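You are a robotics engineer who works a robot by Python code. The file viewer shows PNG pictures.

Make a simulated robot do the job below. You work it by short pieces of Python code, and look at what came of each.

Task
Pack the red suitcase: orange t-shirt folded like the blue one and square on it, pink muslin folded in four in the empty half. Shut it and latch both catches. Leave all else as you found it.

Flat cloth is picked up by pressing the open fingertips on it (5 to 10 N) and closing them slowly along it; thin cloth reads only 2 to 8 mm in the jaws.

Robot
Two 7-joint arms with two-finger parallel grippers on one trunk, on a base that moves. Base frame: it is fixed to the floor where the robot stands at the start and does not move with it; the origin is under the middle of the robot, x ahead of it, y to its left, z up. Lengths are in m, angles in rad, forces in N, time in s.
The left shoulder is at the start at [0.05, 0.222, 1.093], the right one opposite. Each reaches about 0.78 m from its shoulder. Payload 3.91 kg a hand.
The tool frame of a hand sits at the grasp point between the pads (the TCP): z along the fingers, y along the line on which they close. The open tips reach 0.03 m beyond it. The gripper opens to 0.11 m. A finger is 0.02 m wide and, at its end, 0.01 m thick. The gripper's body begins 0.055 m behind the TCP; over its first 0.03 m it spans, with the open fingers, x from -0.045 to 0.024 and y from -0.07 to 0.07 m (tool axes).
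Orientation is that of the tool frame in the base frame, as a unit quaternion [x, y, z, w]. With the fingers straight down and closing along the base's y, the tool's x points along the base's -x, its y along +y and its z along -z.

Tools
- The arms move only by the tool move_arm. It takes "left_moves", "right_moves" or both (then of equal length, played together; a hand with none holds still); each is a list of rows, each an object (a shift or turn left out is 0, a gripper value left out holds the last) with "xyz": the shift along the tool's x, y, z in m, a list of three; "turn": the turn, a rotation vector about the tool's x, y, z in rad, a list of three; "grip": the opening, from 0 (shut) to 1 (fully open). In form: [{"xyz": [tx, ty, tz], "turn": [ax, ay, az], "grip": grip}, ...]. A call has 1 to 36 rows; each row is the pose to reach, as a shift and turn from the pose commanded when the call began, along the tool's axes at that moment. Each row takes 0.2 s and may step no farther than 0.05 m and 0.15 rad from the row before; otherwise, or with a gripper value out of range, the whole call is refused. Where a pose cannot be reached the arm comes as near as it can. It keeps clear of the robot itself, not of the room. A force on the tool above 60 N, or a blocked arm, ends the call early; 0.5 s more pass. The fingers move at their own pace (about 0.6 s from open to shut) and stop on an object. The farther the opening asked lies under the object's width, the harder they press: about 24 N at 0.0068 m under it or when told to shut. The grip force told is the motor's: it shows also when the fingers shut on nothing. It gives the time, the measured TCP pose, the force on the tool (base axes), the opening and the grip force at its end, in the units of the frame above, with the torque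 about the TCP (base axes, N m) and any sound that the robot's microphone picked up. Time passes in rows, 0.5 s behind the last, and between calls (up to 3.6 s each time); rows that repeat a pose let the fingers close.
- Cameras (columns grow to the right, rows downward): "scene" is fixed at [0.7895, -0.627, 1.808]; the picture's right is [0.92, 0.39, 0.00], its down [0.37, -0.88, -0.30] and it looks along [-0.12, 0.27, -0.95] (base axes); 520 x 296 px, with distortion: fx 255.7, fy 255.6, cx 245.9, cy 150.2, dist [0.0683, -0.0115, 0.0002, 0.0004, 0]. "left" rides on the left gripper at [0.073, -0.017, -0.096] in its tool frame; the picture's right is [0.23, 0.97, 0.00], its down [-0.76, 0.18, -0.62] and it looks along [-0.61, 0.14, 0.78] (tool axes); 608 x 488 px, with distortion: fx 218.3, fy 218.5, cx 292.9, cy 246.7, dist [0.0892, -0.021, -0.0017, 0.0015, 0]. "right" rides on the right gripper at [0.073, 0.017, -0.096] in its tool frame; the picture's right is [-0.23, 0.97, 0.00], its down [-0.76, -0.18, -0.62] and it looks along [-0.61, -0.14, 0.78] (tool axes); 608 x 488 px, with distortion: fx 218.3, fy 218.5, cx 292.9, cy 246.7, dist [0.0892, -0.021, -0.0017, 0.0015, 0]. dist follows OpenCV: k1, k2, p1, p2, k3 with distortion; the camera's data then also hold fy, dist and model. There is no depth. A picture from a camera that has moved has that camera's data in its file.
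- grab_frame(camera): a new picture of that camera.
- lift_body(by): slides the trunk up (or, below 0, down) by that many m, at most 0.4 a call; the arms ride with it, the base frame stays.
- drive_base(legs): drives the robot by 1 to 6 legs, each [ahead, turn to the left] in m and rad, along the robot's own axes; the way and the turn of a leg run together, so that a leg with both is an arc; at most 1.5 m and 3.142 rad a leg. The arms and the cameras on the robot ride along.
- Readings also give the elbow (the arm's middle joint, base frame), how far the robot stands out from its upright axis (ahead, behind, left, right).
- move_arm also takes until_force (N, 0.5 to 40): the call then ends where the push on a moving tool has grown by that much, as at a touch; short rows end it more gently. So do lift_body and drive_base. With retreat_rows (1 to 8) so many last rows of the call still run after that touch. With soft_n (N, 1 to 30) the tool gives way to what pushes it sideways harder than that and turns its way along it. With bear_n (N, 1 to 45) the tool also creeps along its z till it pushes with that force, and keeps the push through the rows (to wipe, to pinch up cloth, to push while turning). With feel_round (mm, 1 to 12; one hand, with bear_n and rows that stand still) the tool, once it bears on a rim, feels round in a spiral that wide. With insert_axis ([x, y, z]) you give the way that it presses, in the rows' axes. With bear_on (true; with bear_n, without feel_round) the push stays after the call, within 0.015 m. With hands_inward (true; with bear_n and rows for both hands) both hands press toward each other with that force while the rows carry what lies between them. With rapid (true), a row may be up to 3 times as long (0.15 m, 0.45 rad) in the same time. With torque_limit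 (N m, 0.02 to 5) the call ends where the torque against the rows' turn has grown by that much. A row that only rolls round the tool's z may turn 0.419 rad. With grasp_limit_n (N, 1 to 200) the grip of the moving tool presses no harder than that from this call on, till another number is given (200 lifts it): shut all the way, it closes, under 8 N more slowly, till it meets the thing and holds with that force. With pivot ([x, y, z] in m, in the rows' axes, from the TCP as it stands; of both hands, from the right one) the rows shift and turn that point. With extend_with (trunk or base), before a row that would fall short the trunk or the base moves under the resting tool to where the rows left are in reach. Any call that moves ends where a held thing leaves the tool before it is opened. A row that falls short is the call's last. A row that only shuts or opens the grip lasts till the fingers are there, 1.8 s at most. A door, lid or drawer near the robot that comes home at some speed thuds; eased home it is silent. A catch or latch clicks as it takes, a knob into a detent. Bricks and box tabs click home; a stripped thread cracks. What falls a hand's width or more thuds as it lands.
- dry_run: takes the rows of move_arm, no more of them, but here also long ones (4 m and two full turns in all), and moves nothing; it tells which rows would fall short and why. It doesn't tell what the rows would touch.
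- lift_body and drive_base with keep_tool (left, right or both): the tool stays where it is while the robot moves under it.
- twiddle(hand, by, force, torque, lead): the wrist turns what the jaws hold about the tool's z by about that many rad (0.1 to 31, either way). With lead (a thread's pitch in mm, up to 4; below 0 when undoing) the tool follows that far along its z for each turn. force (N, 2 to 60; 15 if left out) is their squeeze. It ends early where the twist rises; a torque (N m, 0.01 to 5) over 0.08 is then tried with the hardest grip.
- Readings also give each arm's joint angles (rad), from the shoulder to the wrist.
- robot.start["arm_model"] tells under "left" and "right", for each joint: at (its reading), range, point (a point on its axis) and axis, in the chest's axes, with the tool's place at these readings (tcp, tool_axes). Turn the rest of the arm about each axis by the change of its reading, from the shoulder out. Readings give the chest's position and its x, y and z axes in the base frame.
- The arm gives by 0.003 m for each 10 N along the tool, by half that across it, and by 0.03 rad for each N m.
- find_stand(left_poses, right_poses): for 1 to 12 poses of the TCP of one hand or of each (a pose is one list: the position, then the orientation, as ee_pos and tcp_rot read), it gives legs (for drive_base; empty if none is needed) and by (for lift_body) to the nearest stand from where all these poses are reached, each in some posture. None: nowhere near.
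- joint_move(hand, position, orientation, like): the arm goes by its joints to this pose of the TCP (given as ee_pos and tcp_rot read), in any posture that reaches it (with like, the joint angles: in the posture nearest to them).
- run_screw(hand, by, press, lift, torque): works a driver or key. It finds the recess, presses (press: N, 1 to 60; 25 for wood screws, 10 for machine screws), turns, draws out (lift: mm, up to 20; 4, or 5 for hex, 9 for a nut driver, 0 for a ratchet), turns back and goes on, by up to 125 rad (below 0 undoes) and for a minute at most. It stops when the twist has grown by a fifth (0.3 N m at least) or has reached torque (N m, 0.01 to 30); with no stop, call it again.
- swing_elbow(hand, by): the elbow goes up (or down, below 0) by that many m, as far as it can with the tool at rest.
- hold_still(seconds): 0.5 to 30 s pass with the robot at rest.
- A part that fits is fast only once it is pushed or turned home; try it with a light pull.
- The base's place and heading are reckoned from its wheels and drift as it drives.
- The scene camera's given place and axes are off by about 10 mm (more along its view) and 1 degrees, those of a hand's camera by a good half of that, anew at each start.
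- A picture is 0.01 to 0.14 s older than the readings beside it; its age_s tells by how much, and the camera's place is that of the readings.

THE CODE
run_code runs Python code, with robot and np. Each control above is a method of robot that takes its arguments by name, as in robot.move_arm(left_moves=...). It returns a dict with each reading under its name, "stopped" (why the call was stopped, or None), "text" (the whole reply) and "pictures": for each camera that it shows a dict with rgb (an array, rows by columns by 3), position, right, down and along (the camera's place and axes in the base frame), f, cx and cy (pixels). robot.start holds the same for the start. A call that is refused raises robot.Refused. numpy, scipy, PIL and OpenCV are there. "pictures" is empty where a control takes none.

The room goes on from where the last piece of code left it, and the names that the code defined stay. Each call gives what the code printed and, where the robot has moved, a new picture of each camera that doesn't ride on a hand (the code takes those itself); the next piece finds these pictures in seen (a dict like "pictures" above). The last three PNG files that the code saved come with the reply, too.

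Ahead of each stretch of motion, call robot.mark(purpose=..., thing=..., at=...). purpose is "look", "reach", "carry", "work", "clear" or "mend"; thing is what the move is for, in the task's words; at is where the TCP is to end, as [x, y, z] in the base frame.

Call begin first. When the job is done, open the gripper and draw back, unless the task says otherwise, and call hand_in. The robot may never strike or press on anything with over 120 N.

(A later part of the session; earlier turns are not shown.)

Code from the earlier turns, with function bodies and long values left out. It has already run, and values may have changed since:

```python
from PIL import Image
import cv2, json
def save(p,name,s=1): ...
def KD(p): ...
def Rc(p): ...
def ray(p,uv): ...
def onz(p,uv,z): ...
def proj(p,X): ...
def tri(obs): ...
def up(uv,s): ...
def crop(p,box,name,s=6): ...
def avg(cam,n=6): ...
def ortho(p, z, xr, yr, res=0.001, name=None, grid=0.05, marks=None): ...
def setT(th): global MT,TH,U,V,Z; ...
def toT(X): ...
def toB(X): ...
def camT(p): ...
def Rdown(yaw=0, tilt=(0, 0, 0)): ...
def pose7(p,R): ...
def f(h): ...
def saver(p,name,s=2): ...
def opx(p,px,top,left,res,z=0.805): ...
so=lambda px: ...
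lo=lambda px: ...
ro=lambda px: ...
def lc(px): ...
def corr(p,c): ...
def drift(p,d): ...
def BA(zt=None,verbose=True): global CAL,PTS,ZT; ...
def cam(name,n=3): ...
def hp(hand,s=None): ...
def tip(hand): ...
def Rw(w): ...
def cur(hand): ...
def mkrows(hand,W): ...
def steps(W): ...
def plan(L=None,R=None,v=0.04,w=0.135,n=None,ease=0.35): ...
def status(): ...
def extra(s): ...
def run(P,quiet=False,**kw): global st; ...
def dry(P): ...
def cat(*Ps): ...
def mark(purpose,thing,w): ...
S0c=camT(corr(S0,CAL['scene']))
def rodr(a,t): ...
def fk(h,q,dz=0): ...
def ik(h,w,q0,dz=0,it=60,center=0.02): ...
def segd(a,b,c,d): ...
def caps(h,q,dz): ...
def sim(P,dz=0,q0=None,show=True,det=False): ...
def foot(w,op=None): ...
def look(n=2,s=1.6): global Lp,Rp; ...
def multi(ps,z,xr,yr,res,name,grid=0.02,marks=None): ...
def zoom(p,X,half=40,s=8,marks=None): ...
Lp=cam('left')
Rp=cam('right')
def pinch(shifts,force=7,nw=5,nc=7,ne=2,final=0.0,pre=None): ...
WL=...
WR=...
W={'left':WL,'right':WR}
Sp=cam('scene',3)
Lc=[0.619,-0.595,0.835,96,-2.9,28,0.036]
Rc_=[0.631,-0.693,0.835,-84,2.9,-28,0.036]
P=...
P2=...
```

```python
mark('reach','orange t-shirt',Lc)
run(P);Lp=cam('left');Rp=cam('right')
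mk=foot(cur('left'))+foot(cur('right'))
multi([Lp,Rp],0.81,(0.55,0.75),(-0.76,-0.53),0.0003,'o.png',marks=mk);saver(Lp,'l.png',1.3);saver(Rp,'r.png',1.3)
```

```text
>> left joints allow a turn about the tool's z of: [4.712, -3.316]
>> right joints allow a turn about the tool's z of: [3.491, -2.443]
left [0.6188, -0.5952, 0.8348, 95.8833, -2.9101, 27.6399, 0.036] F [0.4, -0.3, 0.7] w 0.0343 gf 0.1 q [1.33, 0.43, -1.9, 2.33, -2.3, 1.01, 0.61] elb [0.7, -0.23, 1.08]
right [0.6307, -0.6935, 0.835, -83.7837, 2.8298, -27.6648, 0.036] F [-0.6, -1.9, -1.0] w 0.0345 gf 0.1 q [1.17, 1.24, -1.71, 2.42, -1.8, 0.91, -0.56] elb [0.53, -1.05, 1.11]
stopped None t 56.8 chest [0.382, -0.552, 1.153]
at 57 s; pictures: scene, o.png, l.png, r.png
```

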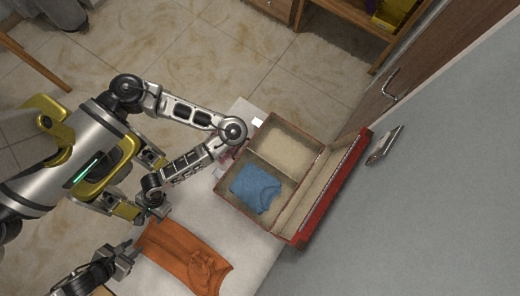

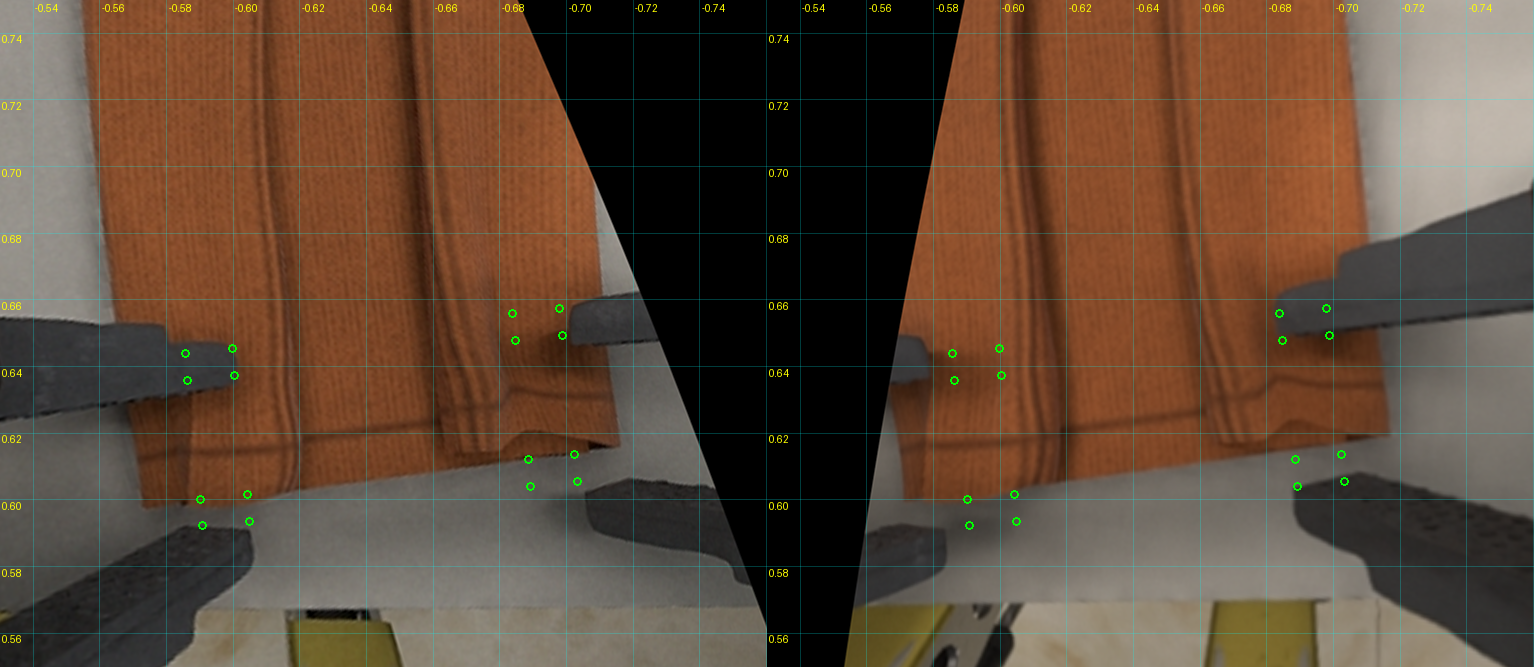

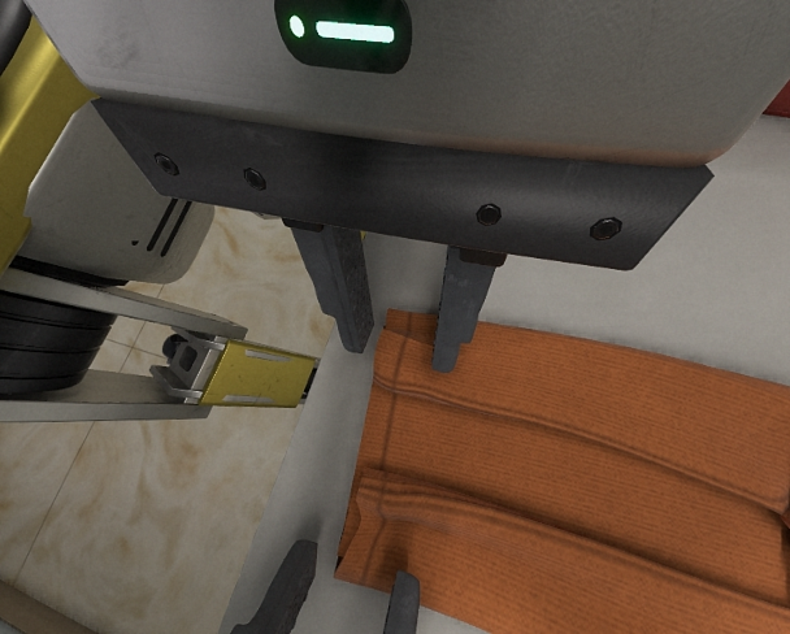

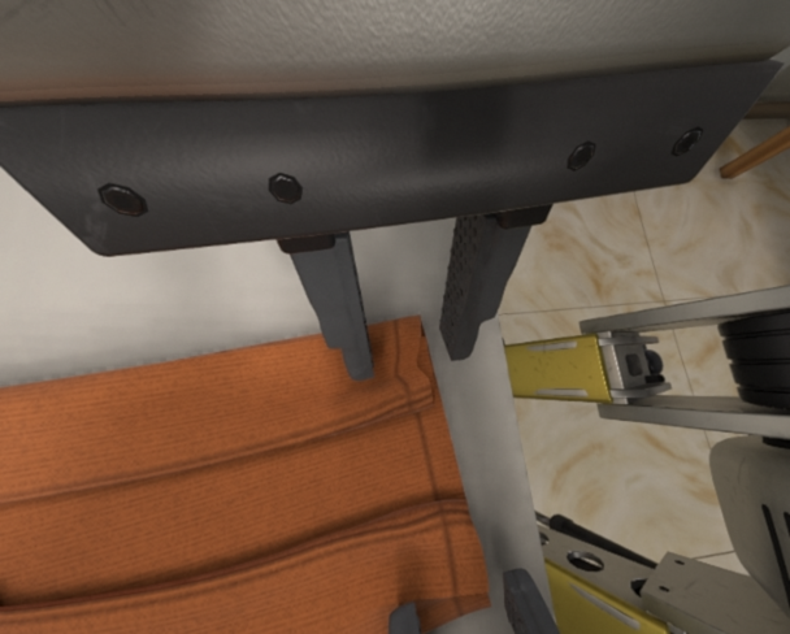

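```python
run(plan(L=[[0.6165,-0.589,0.817,96,-2.9,28,0.038]],R=[[0.633,-0.699,0.817,-84,2.9,-28,0.038]],v=0.015),quiet=True)
mark('work','orange t-shirt',[0.628,-0.594,0.806,96,-2.9,28,0])
pinch({'left':(0.012,0.001),'right':(0.012,0.001)},nw=5,nc=8)
look(s=1.5)
```

```text
>> left joints allow a turn about the tool's z of: [4.538, -3.316]
>> right joints allow a turn about the tool's z of: [3.665, -2.443]
>> left joints allow a turn about the tool's z of: [4.538, -3.491]
>> right joints allow a turn about the tool's z of: [3.665, -2.443]
left [0.627, -0.5951, 0.8073, 96.1939, -2.8385, 28.7003, 0.0] F [-0.7, -0.4, 7.8] w 0.0048 gf 24.0 q [1.28, 0.45, -1.94, 2.26, -2.37, 0.93, 0.57] elb [0.7, -0.22, 1.07]
right [0.6424, -0.6913, 0.8075, -83.7949, 3.1707, -28.2034, 0.0] F [-3.9, -0.5, 7.2] w 0.0062 gf 11.1 q [1.12, 1.19, -1.73, 2.31, -1.81, 0.85, -0.61] elb [0.54, -1.04, 1.09]
stopped None t 60.9 chest [0.382, -0.552, 1.153]
at 61 s; pictures: scene, l.png, r.png
```

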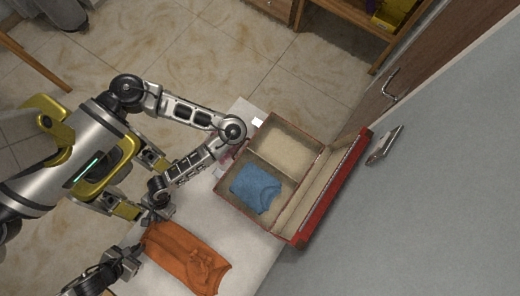

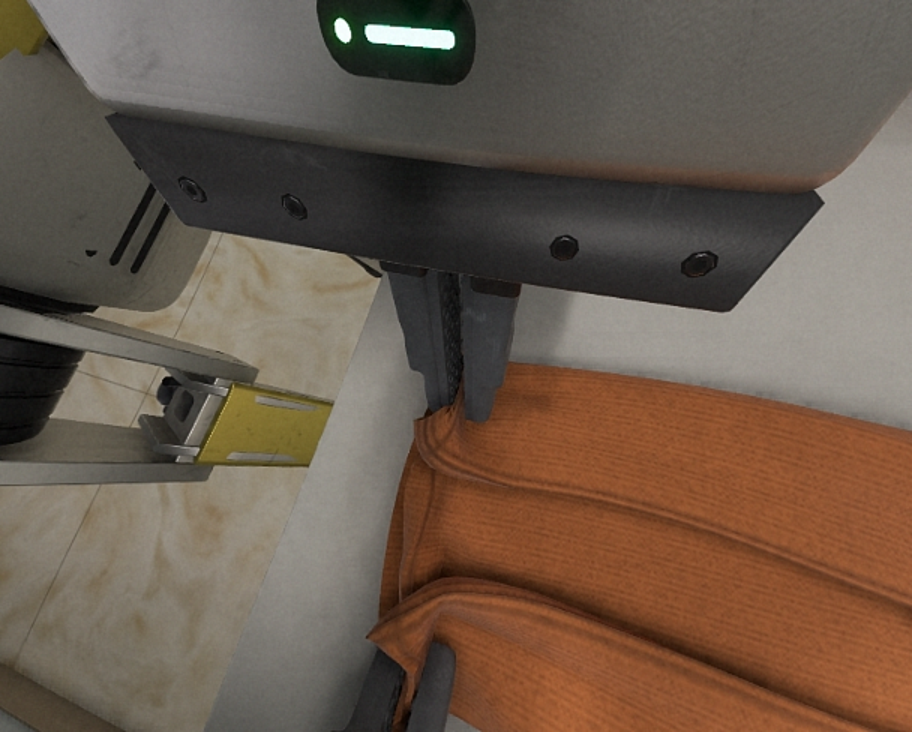

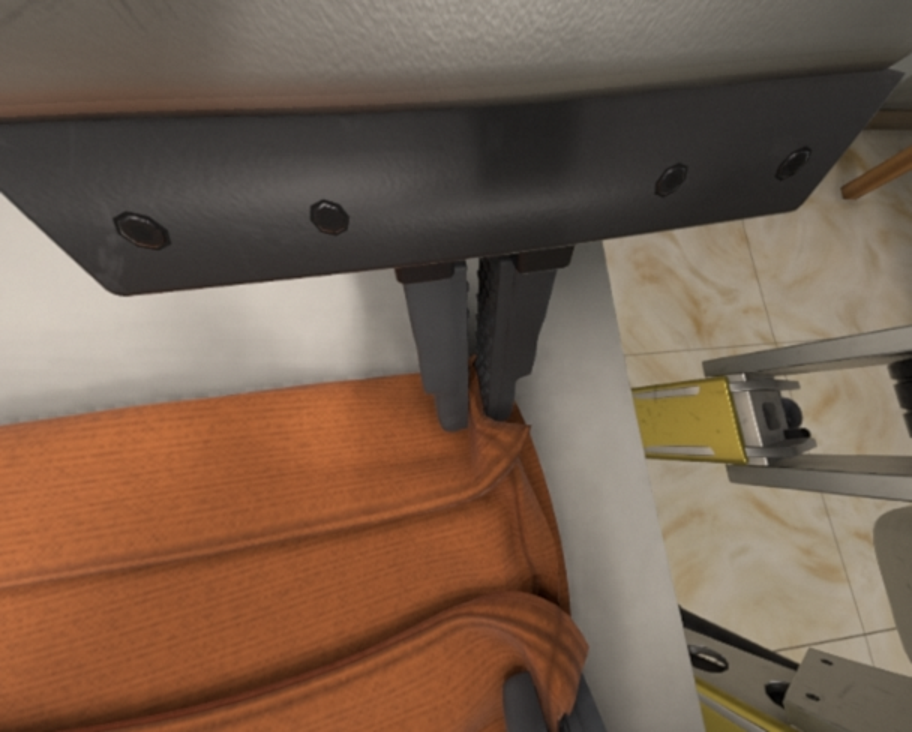

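```python
P=plan(L=[[0.675,-0.590,0.853,95,-2,28,0],[0.735,-0.585,0.902,94,-1.5,28,0],[0.79,-0.582,0.922,93,-1,28,0],[0.85,-0.580,0.898,92,0,28,0],[0.895,-0.579,0.852,91,1,28,0]],
       R=[[0.688,-0.687,0.853,-85,2,-28,0],[0.744,-0.683,0.902,-86,1.5,-28,0],[0.796,-0.680,0.922,-87,1,-28,0],[0.854,-0.678,0.898,-88,1,-28,0],[0.898,-0.677,0.852,-89,1,-28,0]],v=0.025)
dry(P)
mark('work','orange t-shirt',P['left'][-1])
run(P);look(s=1.4);Sp=cam('scene',3)
multi([Lp,Rp,Sp],0.82,(0.70,1.02),(-0.76,-0.50),0.00048,'o.png')
```

```text
15 rows: every row is in reach
>> left joints allow a turn about the tool's z of: [2.269, -4.189]
>> right joints allow a turn about the tool's z of: [4.538, -1.92]
left [0.8963, -0.5788, 0.8481, 91.0168, 0.8553, 27.524, 0.0] F [1.3, -0.3, 0.3] w 0.0046 gf 24.5 q [1.41, 0.32, -1.69, 1.24, -1.32, 1.0, -0.73] elb [0.72, -0.26, 1.1]
right [0.8993, -0.6784, 0.8477, -89.3149, 0.5886, -27.8015, 0.0] F [-2.1, -1.1, -1.3] w 0.0062 gf 10.6 q [1.31, 0.66, -1.51, 1.34, -1.33, 1.15, -1.03] elb [0.67, -0.94, 1.09]
stopped None t 64.5 chest [0.382, -0.552, 1.152]
at 65 s; pictures: scene, l.png, r.png, o.png
```

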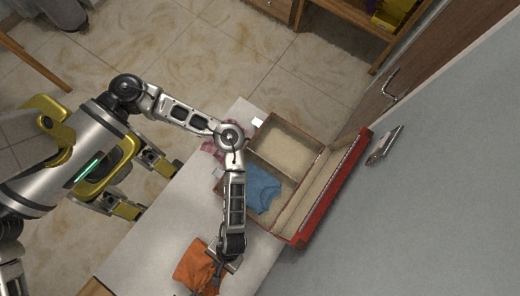

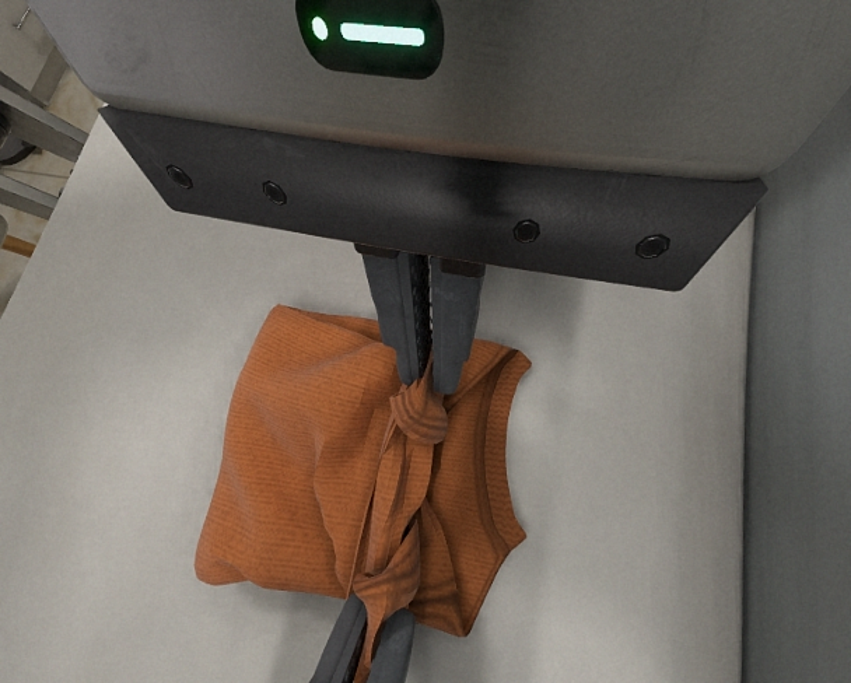

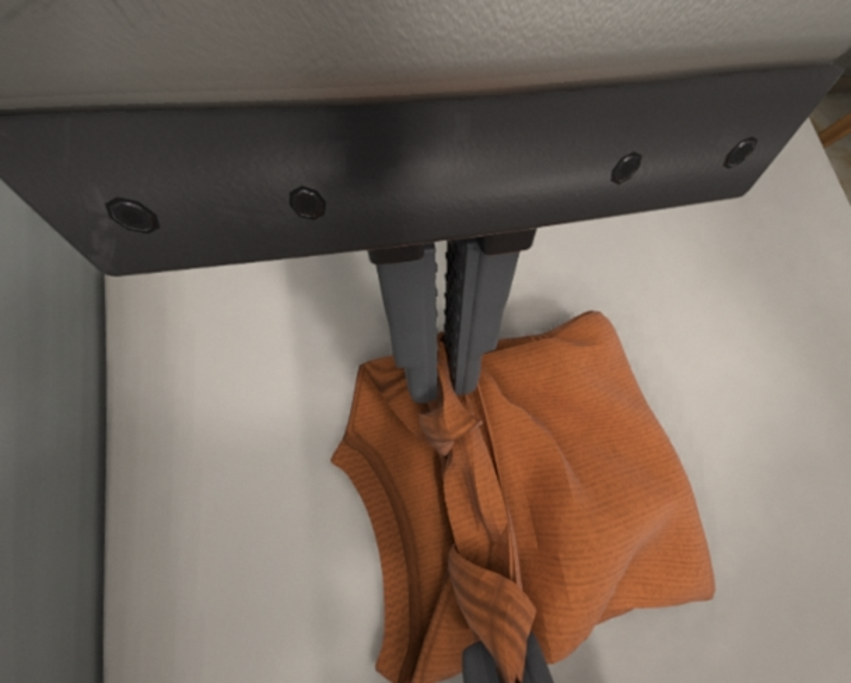

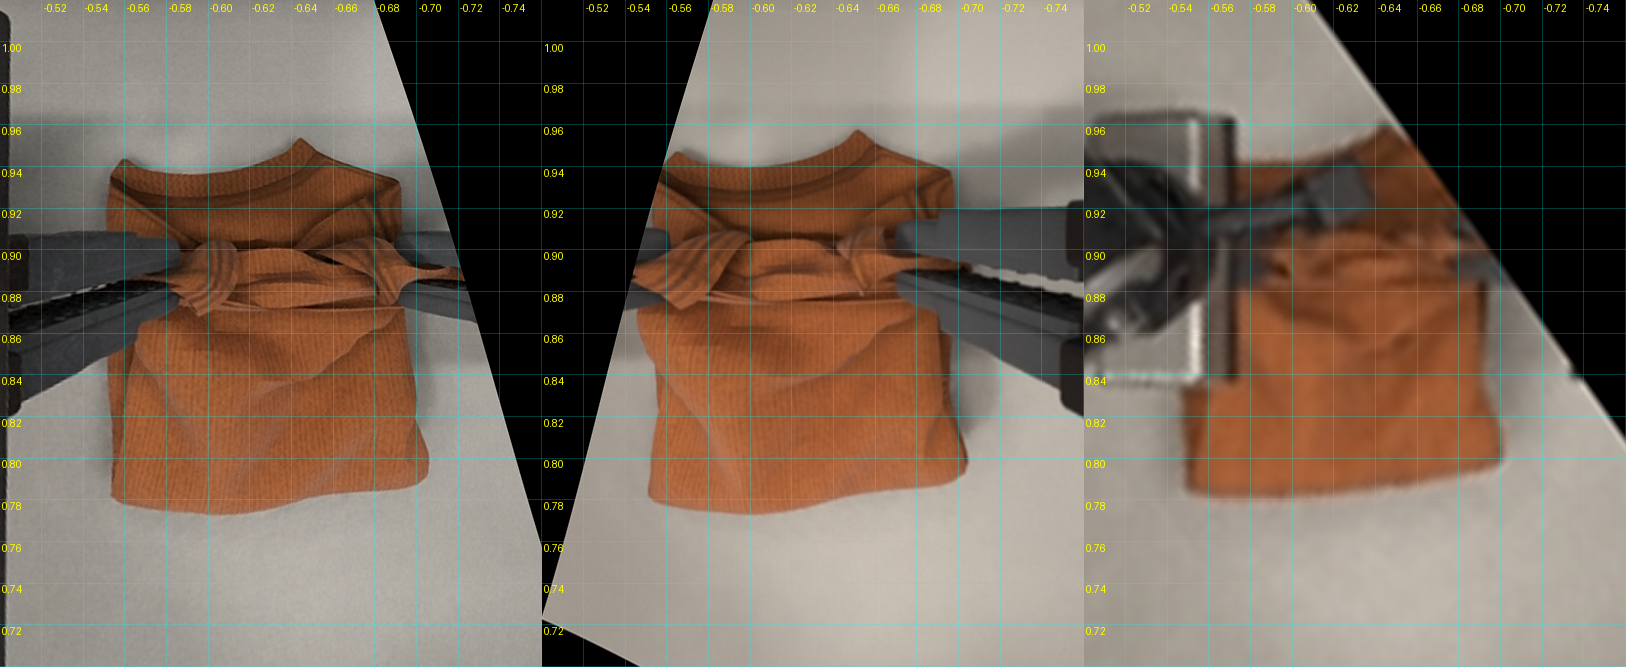

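```python
def two(rows,vl,vr):
    return {'left':np.array([[u,vl+dv,z,91,lu,lv,o] for u,z,lu,lv,o,dv in rows]),'right':np.array([[u+0.004,vr-dv,z,-89,lu,-lv,o] for u,z,lu,lv,o,dv in rows])}
W=two([(0.899,0.842,5,28,0,0),(0.901,0.835,10,28,0,0),(0.901,0.834,11,28,0.012,0),(0.901,0.835,11,28,0.026,0),(0.908,0.834,9,28,0.028,0),(0.920,0.830,6,28,0.028,0),(0.933,0.826,3,28,0.028,0),(0.945,0.824,0,28,0.028,0),(0.953,0.826,-2,28,0.028,0),(0.954,0.842,-4,28,0.03,0.002),(0.945,0.872,-6,28,0.03,0.01),(0.925,0.90,-8,28,0.03,0.02),(0.91,0.91,-8,28,0.03,0.026)],-0.578,-0.678)
print([np.max(steps(np.vstack([cur(h),W[h]])),axis=1) for h in W]);dry(W)
mark('clear','orange t-shirt',W['left'][-1])
run(W);look(s=1.4);Sp=cam('scene',3)
multi([Lp,Rp,Sp],0.818,(0.70,1.02),(-0.76,-0.50),0.00048,'o.png')
```

```text
[array([0.0363, 0.0864]), array([0.0363, 0.0864])]
13 rows: every row is in reach
>> left joints allow a turn about the tool's z of: [2.269, -4.189]
>> right joints allow a turn about the tool's z of: [4.014, -1.92]
left [0.9105, -0.5523, 0.9104, 91.0718, -7.8837, 27.9478, 0.03] F [0.8, 0.3, -0.9] w 0.0306 gf 0.0 q [1.56, 0.46, -1.71, 1.45, -1.39, 0.94, -0.62] elb [0.71, -0.22, 1.14]
right [0.9152, -0.7039, 0.91, -89.0208, -7.8914, -28.1225, 0.03] F [-0.5, 0.8, -1.5] w 0.0292 gf 0.1 q [1.42, 0.78, -1.51, 1.48, -1.35, 1.11, -0.99] elb [0.65, -0.97, 1.12]
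stopped None t 67.7 chest [0.382, -0.552, 1.151]
at 68 s; pictures: scene, l.png, r.png, o.png
```

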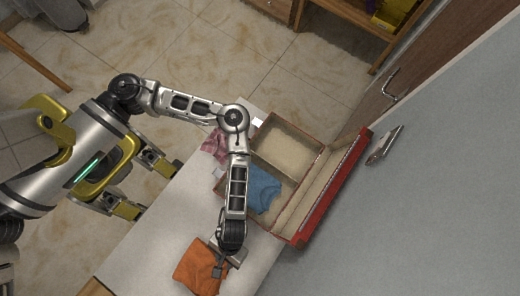

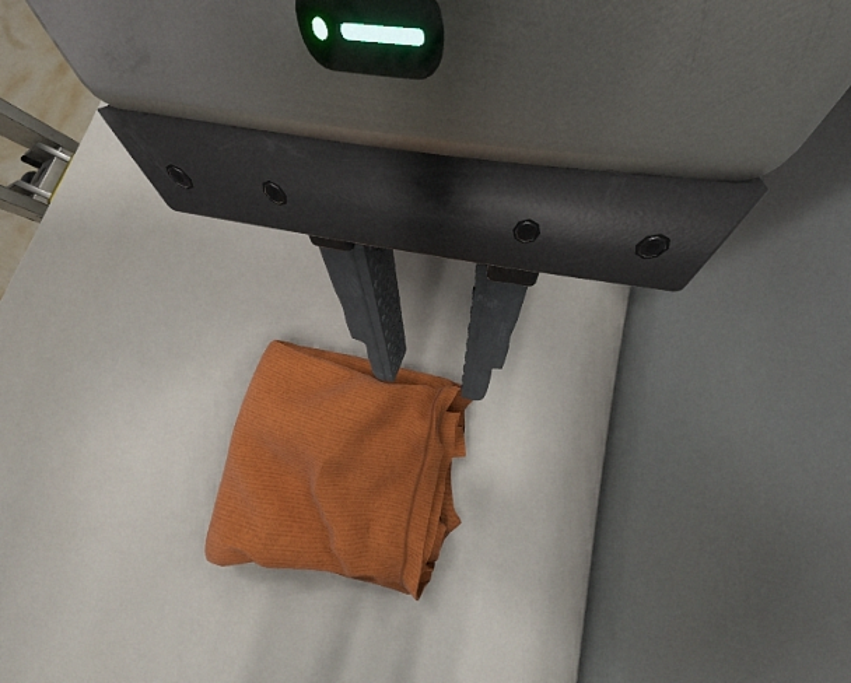

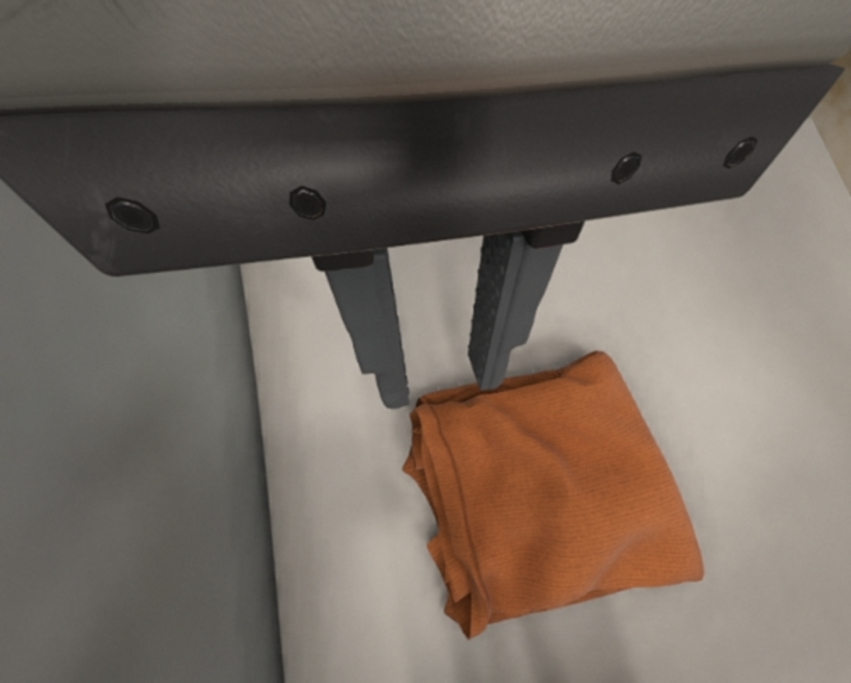

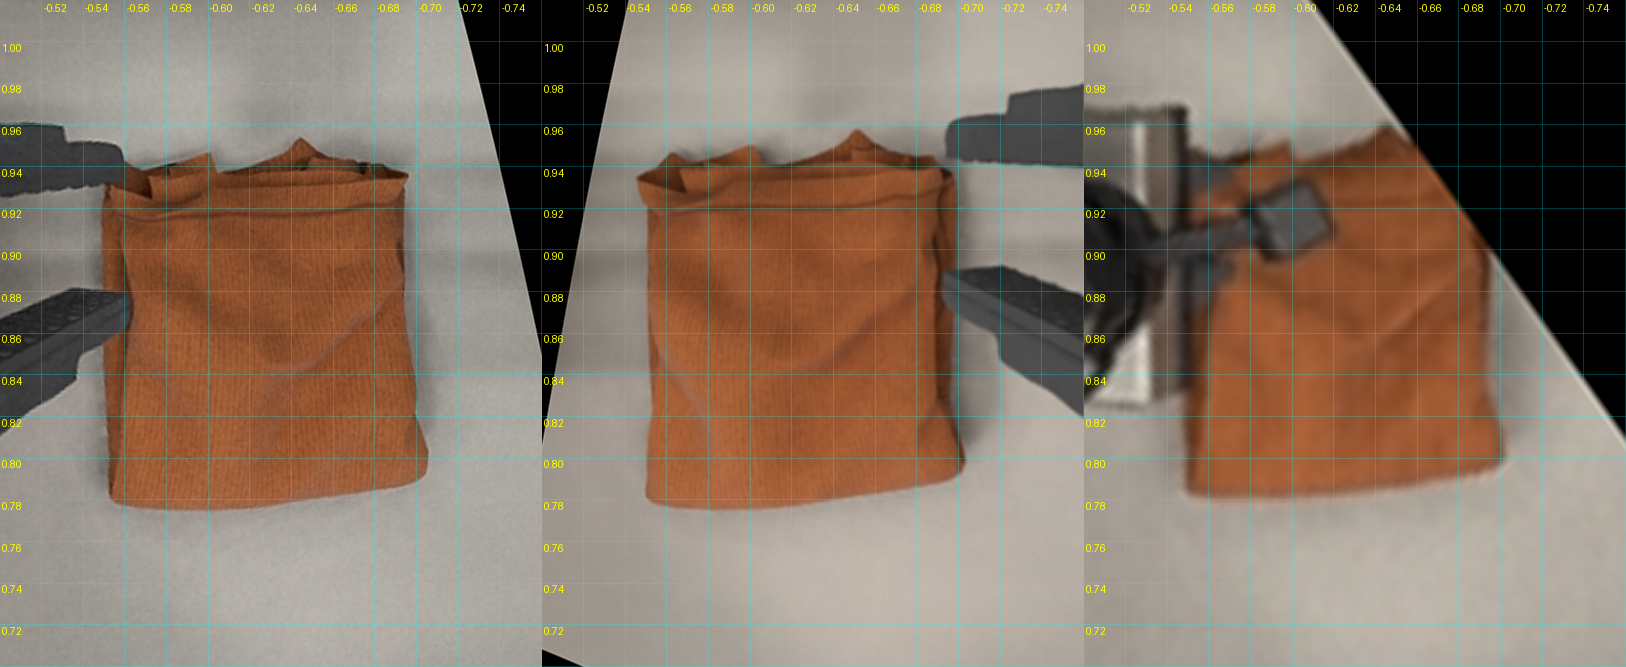

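```python
# height map of the bundle by plane sweep
def sweep(pa,pb,xr,yr,zs,res=0.001,win=15):
    C=[]
    for z in zs:
        a=ortho(pa,z,xr,yr,res).astype(np.float32).mean(2);b=ortho(pb,z,xr,yr,res).astype(np.float32).mean(2)
        a=cv2.GaussianBlur(a,(0,0),1.2);b=cv2.GaussianBlur(b,(0,0),1.2)
        B=lambda x:cv2.blur(x,(win,win))
        ma,mb=B(a),B(b);C.append((B(a*b)-ma*mb)/np.sqrt((B(a*a)-ma*ma+0.3)*(B(b*b)-mb*mb+0.3)))
    C=np.array(C);return zs[C.argmax(0)],C.max(0)
Hh,Cc=sweep(cam('left',5),cam('right',5),(0.77,0.97),(-0.71,-0.54),np.arange(0.80,0.86,0.001),win=21)
print(np.round((np.where(Cc>0.6,Hh,np.nan)[10::15,10::15]-0.802)*1000))
Ld=[0.791,-0.626,0.845,93,-6,0,0.042]
P=plan(L=[[0.84,-0.585,0.90,92,-7,12,0.04],Ld],R=[[0.875,-0.79,0.94,-89,-5,-45,0.03],[0.84,-0.835,0.955,-89,0,-58,0.03]])
sim(P);dry(P)
mark('reach','orange t-shirt',Ld)
run(P);look(s=1.4)
ortho(Lp,0.814,(0.72,0.92),(-0.73,-0.53),0.0003,'o.png',grid=0.02,marks=foot(cur('left')))
```

```text
[[44. 45.  0.  6. -2. nan  9. -2. -2. 25. 41.]
 [32. 50. 45. 57.  5. 21. 15. 57. -2. 57. nan]
 [ 3. nan nan nan nan nan nan nan nan nan  8.]
 [13. nan 29. 35. nan nan nan 47. nan 12.  8.]
 [13. nan 31. 19. 30. 21. 17. 34. 30. nan 10.]
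 [nan nan 28. 30. 31. 18. 17. 48. 38. nan nan]
 [nan 57. 41. 36. 37. 37. 43. 44. 39. nan 32.]
 [nan nan nan 36. 43. 42. 43. 41. 34. nan 31.]
 [13. nan 42. 51. 48. 45. nan 38. 37. 20. 23.]
 [12. nan 54. 48. 44. 46. 54. 38. 33. 20. 19.]
 [16. nan -2. 44. 41. 57. 57. 50. 46. nan 18.]
 [16. nan 34. 38. 46. 38. 37. 38. 35. 28. 20.]
 [18. 20. 23. 24. 34. 30. 30. 27. 21. 20. 18.]]
N 6 {'left': (0.0, 5), 'right': (0.0, 5)} gap 0.103 0 {'left': [1.58, 0.0, -1.87, 1.51, -1.65, 1.27, 0.03], 'right': [1.17, 1.17, -1.27, 1.33, -0.69, 1.4, -1.6]}
6 rows: every row is in reach
>> left joints allow a turn about the tool's z of: [2.967, -2.967]
>> right joints allow a turn about the tool's z of: [4.887, -1.396]
left [0.7908, -0.6254, 0.8456, 92.9231, -5.988, 0.0165, 0.042] F [0.1, -0.1, -0.4] w 0.0428 gf 0.0 q [1.63, -0.01, -1.93, 1.51, -1.59, 1.21, 0.03] elb [0.73, -0.36, 1.16]
right [0.8407, -0.8354, 0.956, -89.0055, 0.0744, -58.0057, 0.03] F [-1.3, -1.3, -1.5] w 0.0292 gf 0.1 q [1.17, 1.16, -1.26, 1.33, -0.69, 1.4, -1.6] elb [0.55, -1.04, 1.1]
stopped None t 69.6 chest [0.382, -0.552, 1.151]
at 70 s; pictures: scene, l.png, r.png, o.png
```

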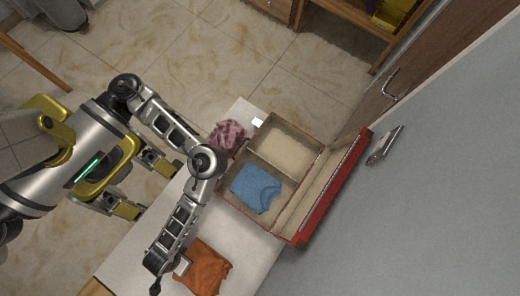

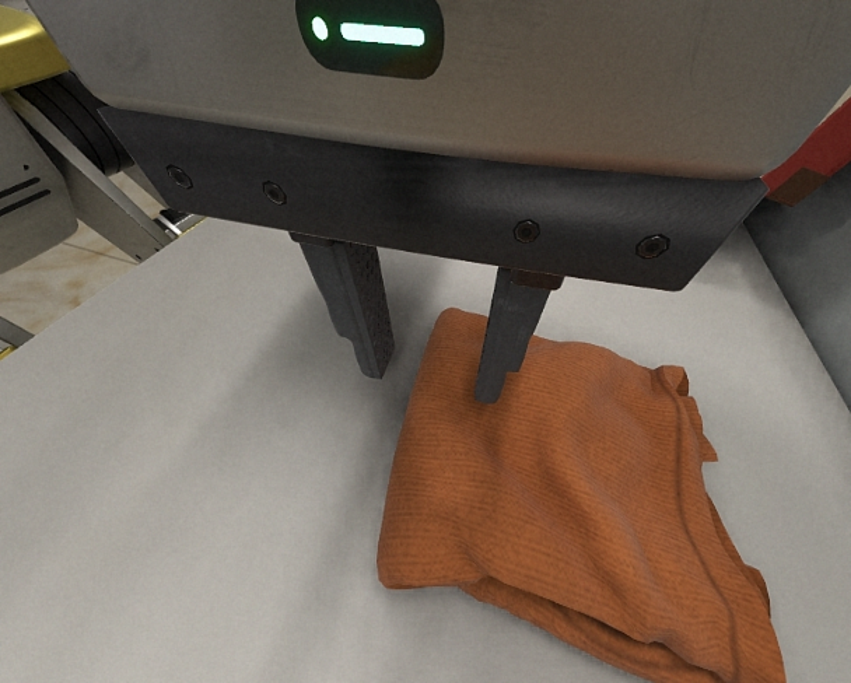

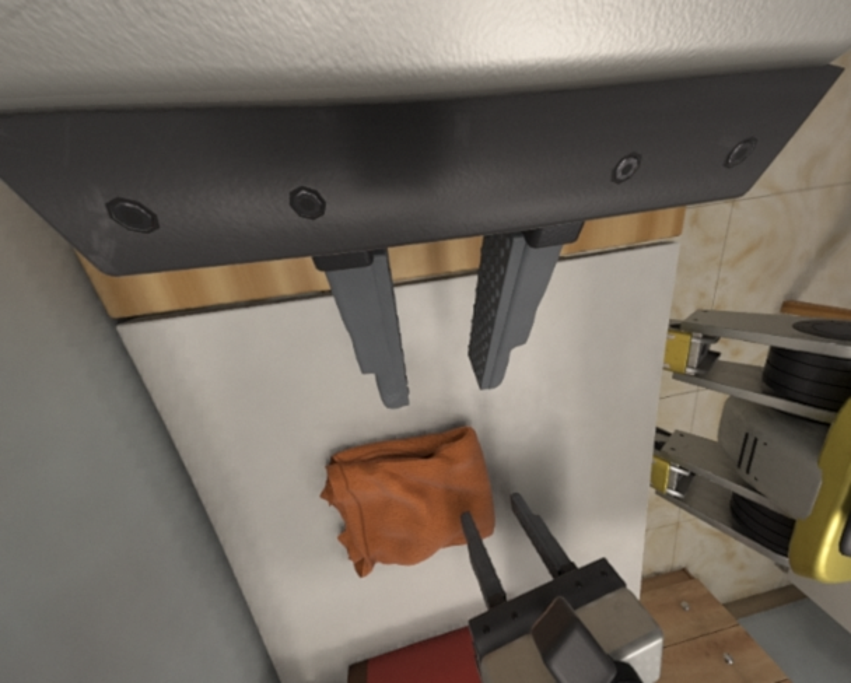

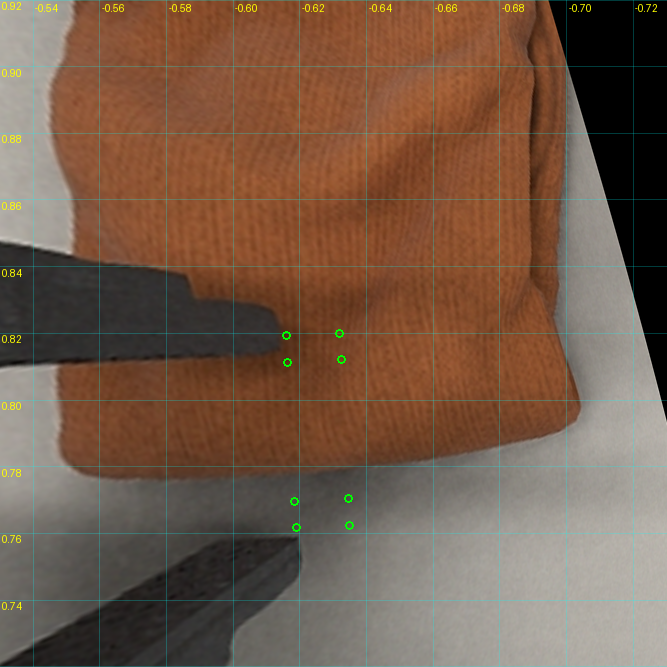

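```python
run(plan(L=[[0.793,-0.627,0.816,94,-5,0,0.042]],v=0.015),quiet=True)
mark('work','orange t-shirt',[0.803,-0.627,0.805,94,-5,0,0])
pinch({'left':(0.010,0.0007)},nw=5,nc=8)
look(s=1.4)
```

```text
>> left joints allow a turn about the tool's z of: [2.967, -2.967]
>> left joints allow a turn about the tool's z of: [2.967, -2.967]
left [0.8038, -0.6273, 0.8067, 93.9078, -5.3194, -0.0948, 0.0] F [-2.2, -1.1, 6.8] w 0.0067 gf 7.9 q [1.54, -0.05, -1.97, 1.39, -1.62, 1.16, -0.02] elb [0.73, -0.37, 1.14]
right [0.8403, -0.835, 0.9562, -88.9031, 0.0313, -57.91, 0.03] F [-1.5, -1.4, -1.6] w 0.0292 gf 0.1 q [1.17, 1.16, -1.26, 1.33, -0.69, 1.4, -1.6] elb [0.55, -1.04, 1.1]
stopped None t 73.7 chest [0.382, -0.552, 1.151]
at 74 s; pictures: scene, l.png, r.png
```

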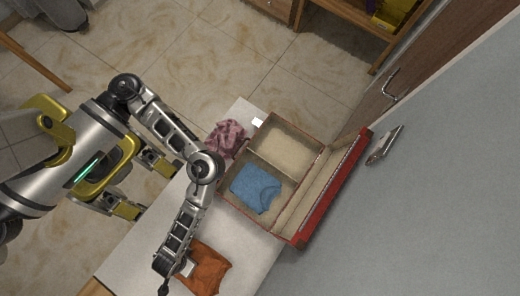

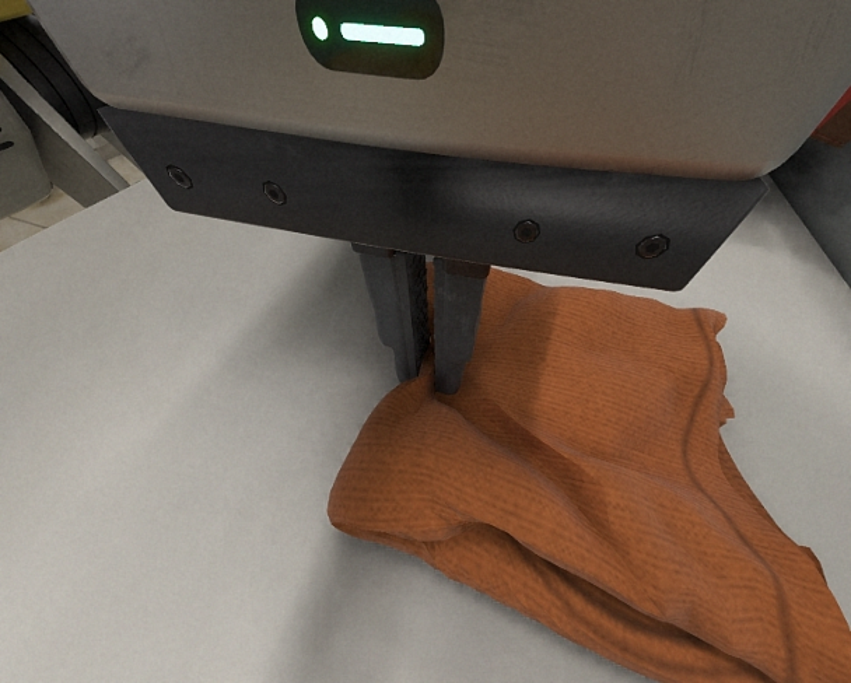

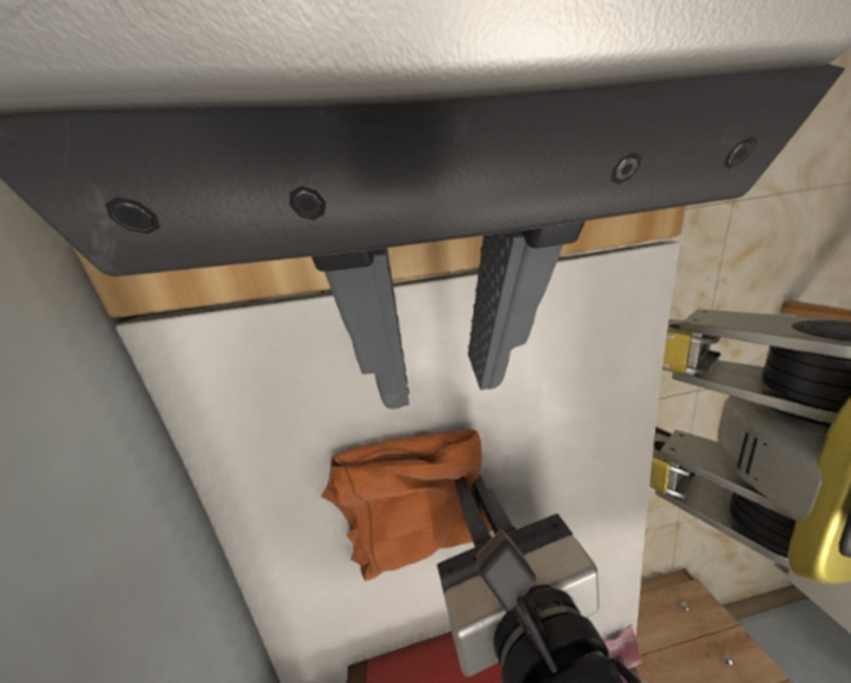

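```python
P=plan(L=[[0.812,-0.627,0.85,94,-4,0,0],[0.835,-0.624,0.915,94,-2,0,0]],v=0.02)
mark('carry','orange t-shirt',[0.78,-0.277,0.85,270,-15,0,0])
run(P);look(s=1.4)
```

```text
>> left joints allow a turn about the tool's z of: [2.793, -3.316]
left [0.8364, -0.6227, 0.9114, 94.4064, -1.7705, 0.2893, 0.0] F [0.5, 0.6, -0.9] w 0.0044 gf 23.8 q [1.69, -0.01, -1.8, 1.29, -1.42, 1.37, -0.21] elb [0.73, -0.36, 1.18]
right [0.8407, -0.8351, 0.956, -88.9031, 0.199, -57.8915, 0.03] F [-1.7, -1.9, -1.2] w 0.0292 gf 0.0 q [1.17, 1.16, -1.26, 1.33, -0.69, 1.4, -1.6] elb [0.55, -1.04, 1.1]
stopped None t 75.6 chest [0.382, -0.552, 1.151]
at 76 s; pictures: scene, l.png, r.png
```

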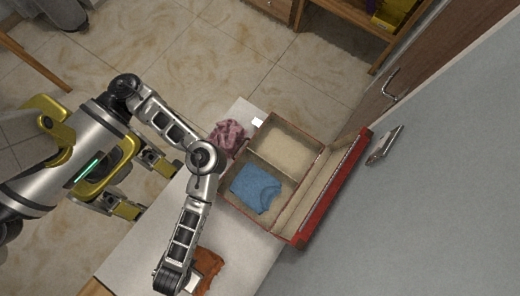

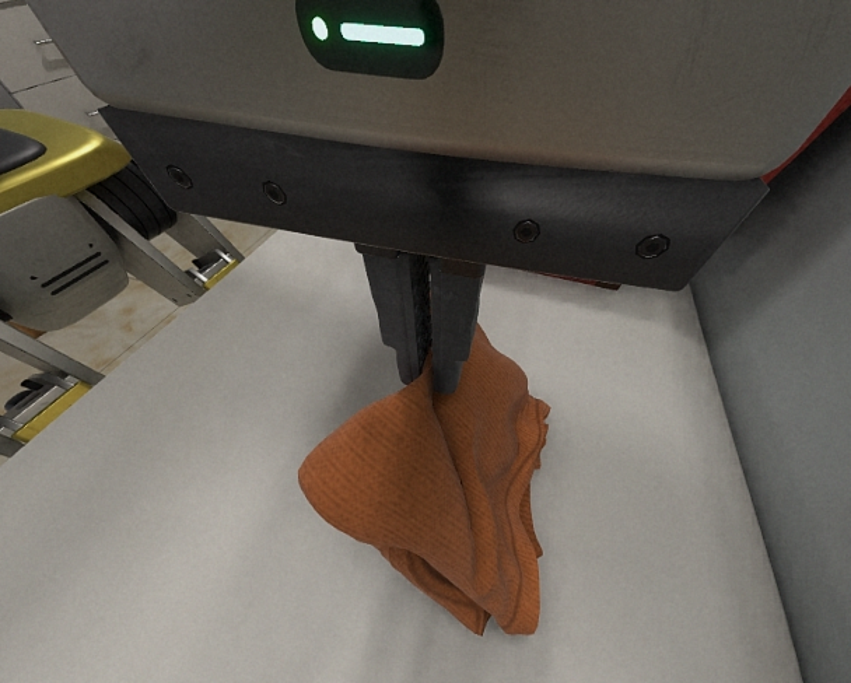

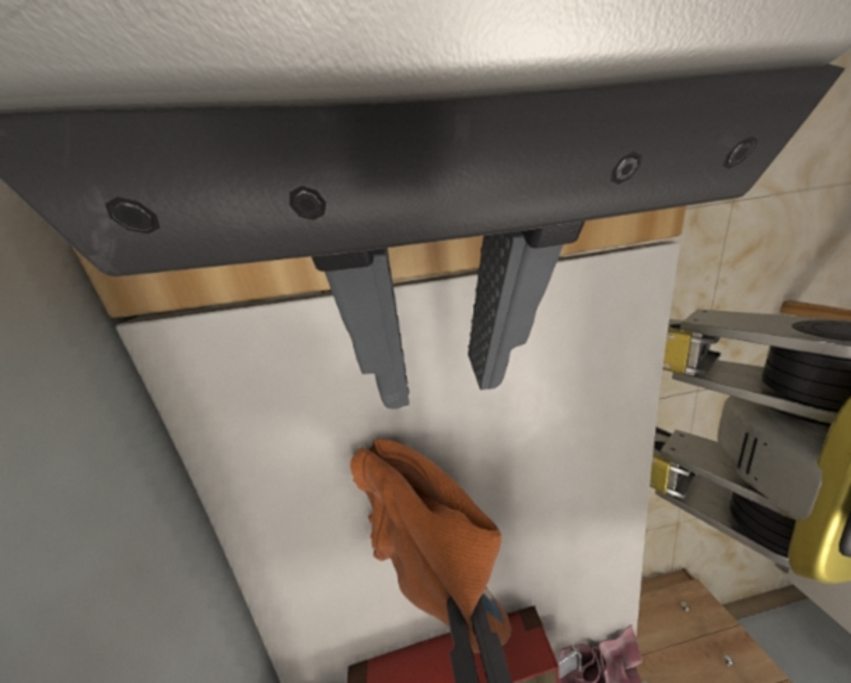

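```python
P=plan(L=[[0.848,-0.615,0.98,96,0,0,0],[0.835,-0.575,1.04,125,0,0,0],[0.82,-0.50,1.06,185,0,0,0]],v=0.025,w=0.12)
sim(P);dry(P)
run(P);look(s=1.4)
```

```text
N 18 {'left': (0.0, 3)} gap 0.13 0 {'left': [2.07, 0.37, -1.81, 1.58, -1.11, 1.53, 1.24]}
18 rows: every row is in reach
>> left joints allow a turn about the tool's z of: [4.363, -2.269]
left [0.8212, -0.5005, 1.0598, 184.6106, 0.1315, -0.0946, 0.0] F [0.5, -0.7, -0.9] w 0.0044 gf 24.4 q [2.06, 0.37, -1.8, 1.58, -1.12, 1.53, 1.24] elb [0.69, -0.24, 1.28]
right [0.8408, -0.8351, 0.9559, -88.9031, 0.199, -57.8915, 0.03] F [-2.4, -2.1, -1.2] w 0.0292 gf 0.0 q [1.16, 1.16, -1.26, 1.33, -0.69, 1.4, -1.6] elb [0.55, -1.04, 1.1]
stopped None t 79.5 chest [0.382, -0.552, 1.153]
at 81 s; pictures: scene, l.png, r.png
```

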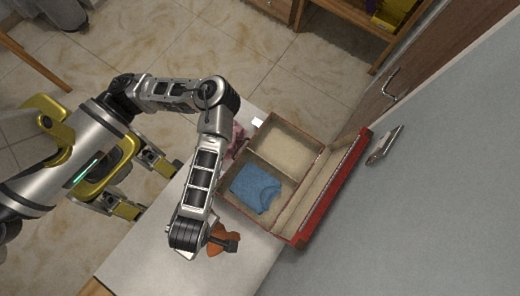

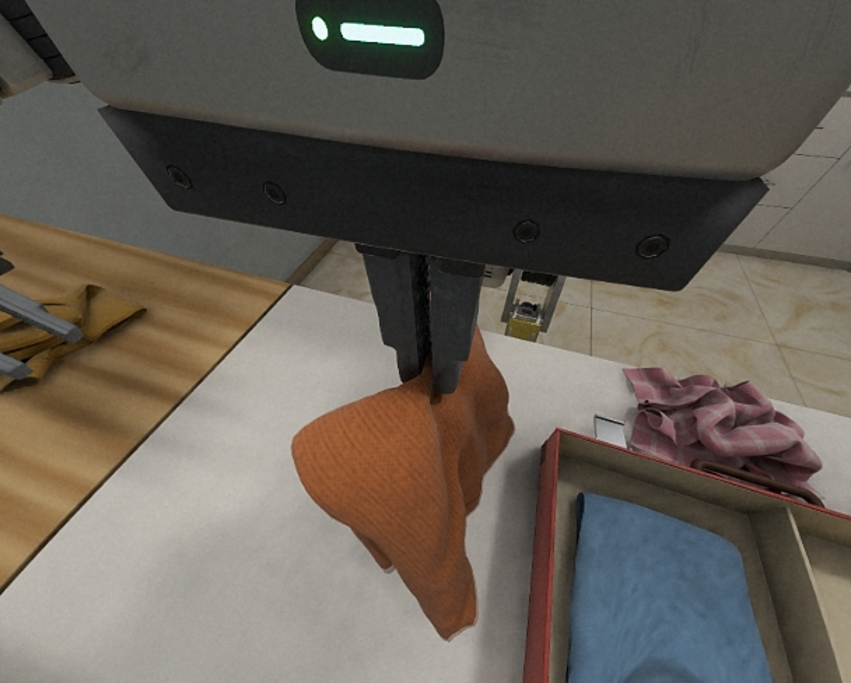

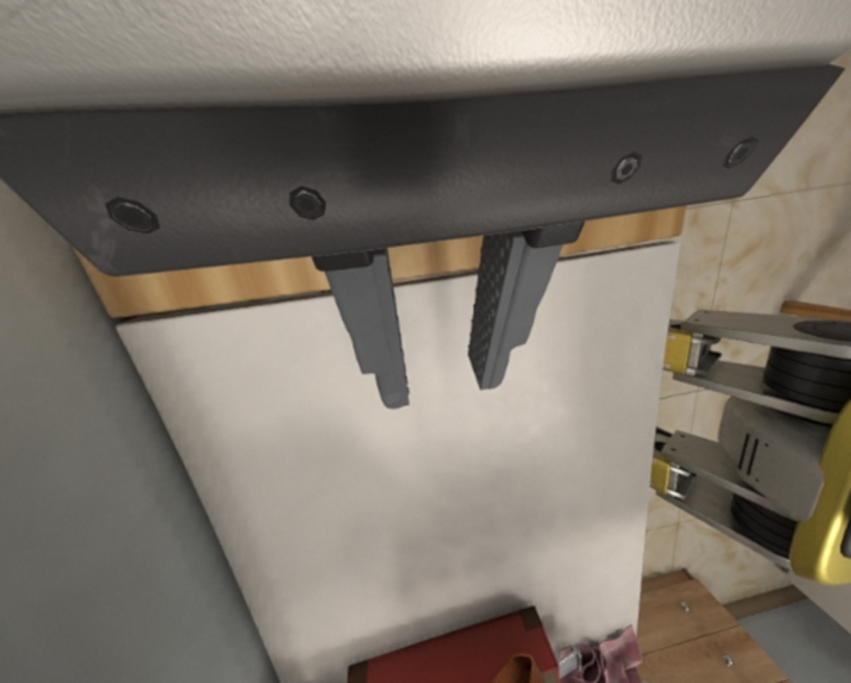

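```python
Lp=cam('left',5);Sp=cam('scene',5);L_mid=Lp
multi([Lp,Sp],0.820,(0.66,1.02),(-0.44,-0.1),0.00045,'o.png')
a,fa=zoom(Lp,[0.83,-0.5,0.95],120,3);b,fb=zoom(Sp,[0.83,-0.5,0.97],30,12)
Image.fromarray(np.hstack([a,b])).save('z.png')
# lid corners: the lid is as wide as the base (v 0.002 .. -0.386)
def onv(p,uv,v):
    d=ray(p,uv);o=p['position'];return o+d*(v-o[1])/d[1]
cs=lambda px:np.array([185,85])+(np.array(px,float)+.5)/7-.5
print('lid left',[onv(S0c,cs(x),0.003).round(3).tolist() for x in((1248,287),(1322,332))])
print('lid right',[onv(S0c,cs(x),-0.386).round(3).tolist() for x in((742,1105),(818,1162))])
```

```text
lid left [[1.015, 0.003, 1.121], [1.048, 0.003, 1.121]]
lid right [[1.0, -0.386, 1.262], [1.024, -0.386, 1.266]]
at 81 s; pictures: o.png, z.png
```

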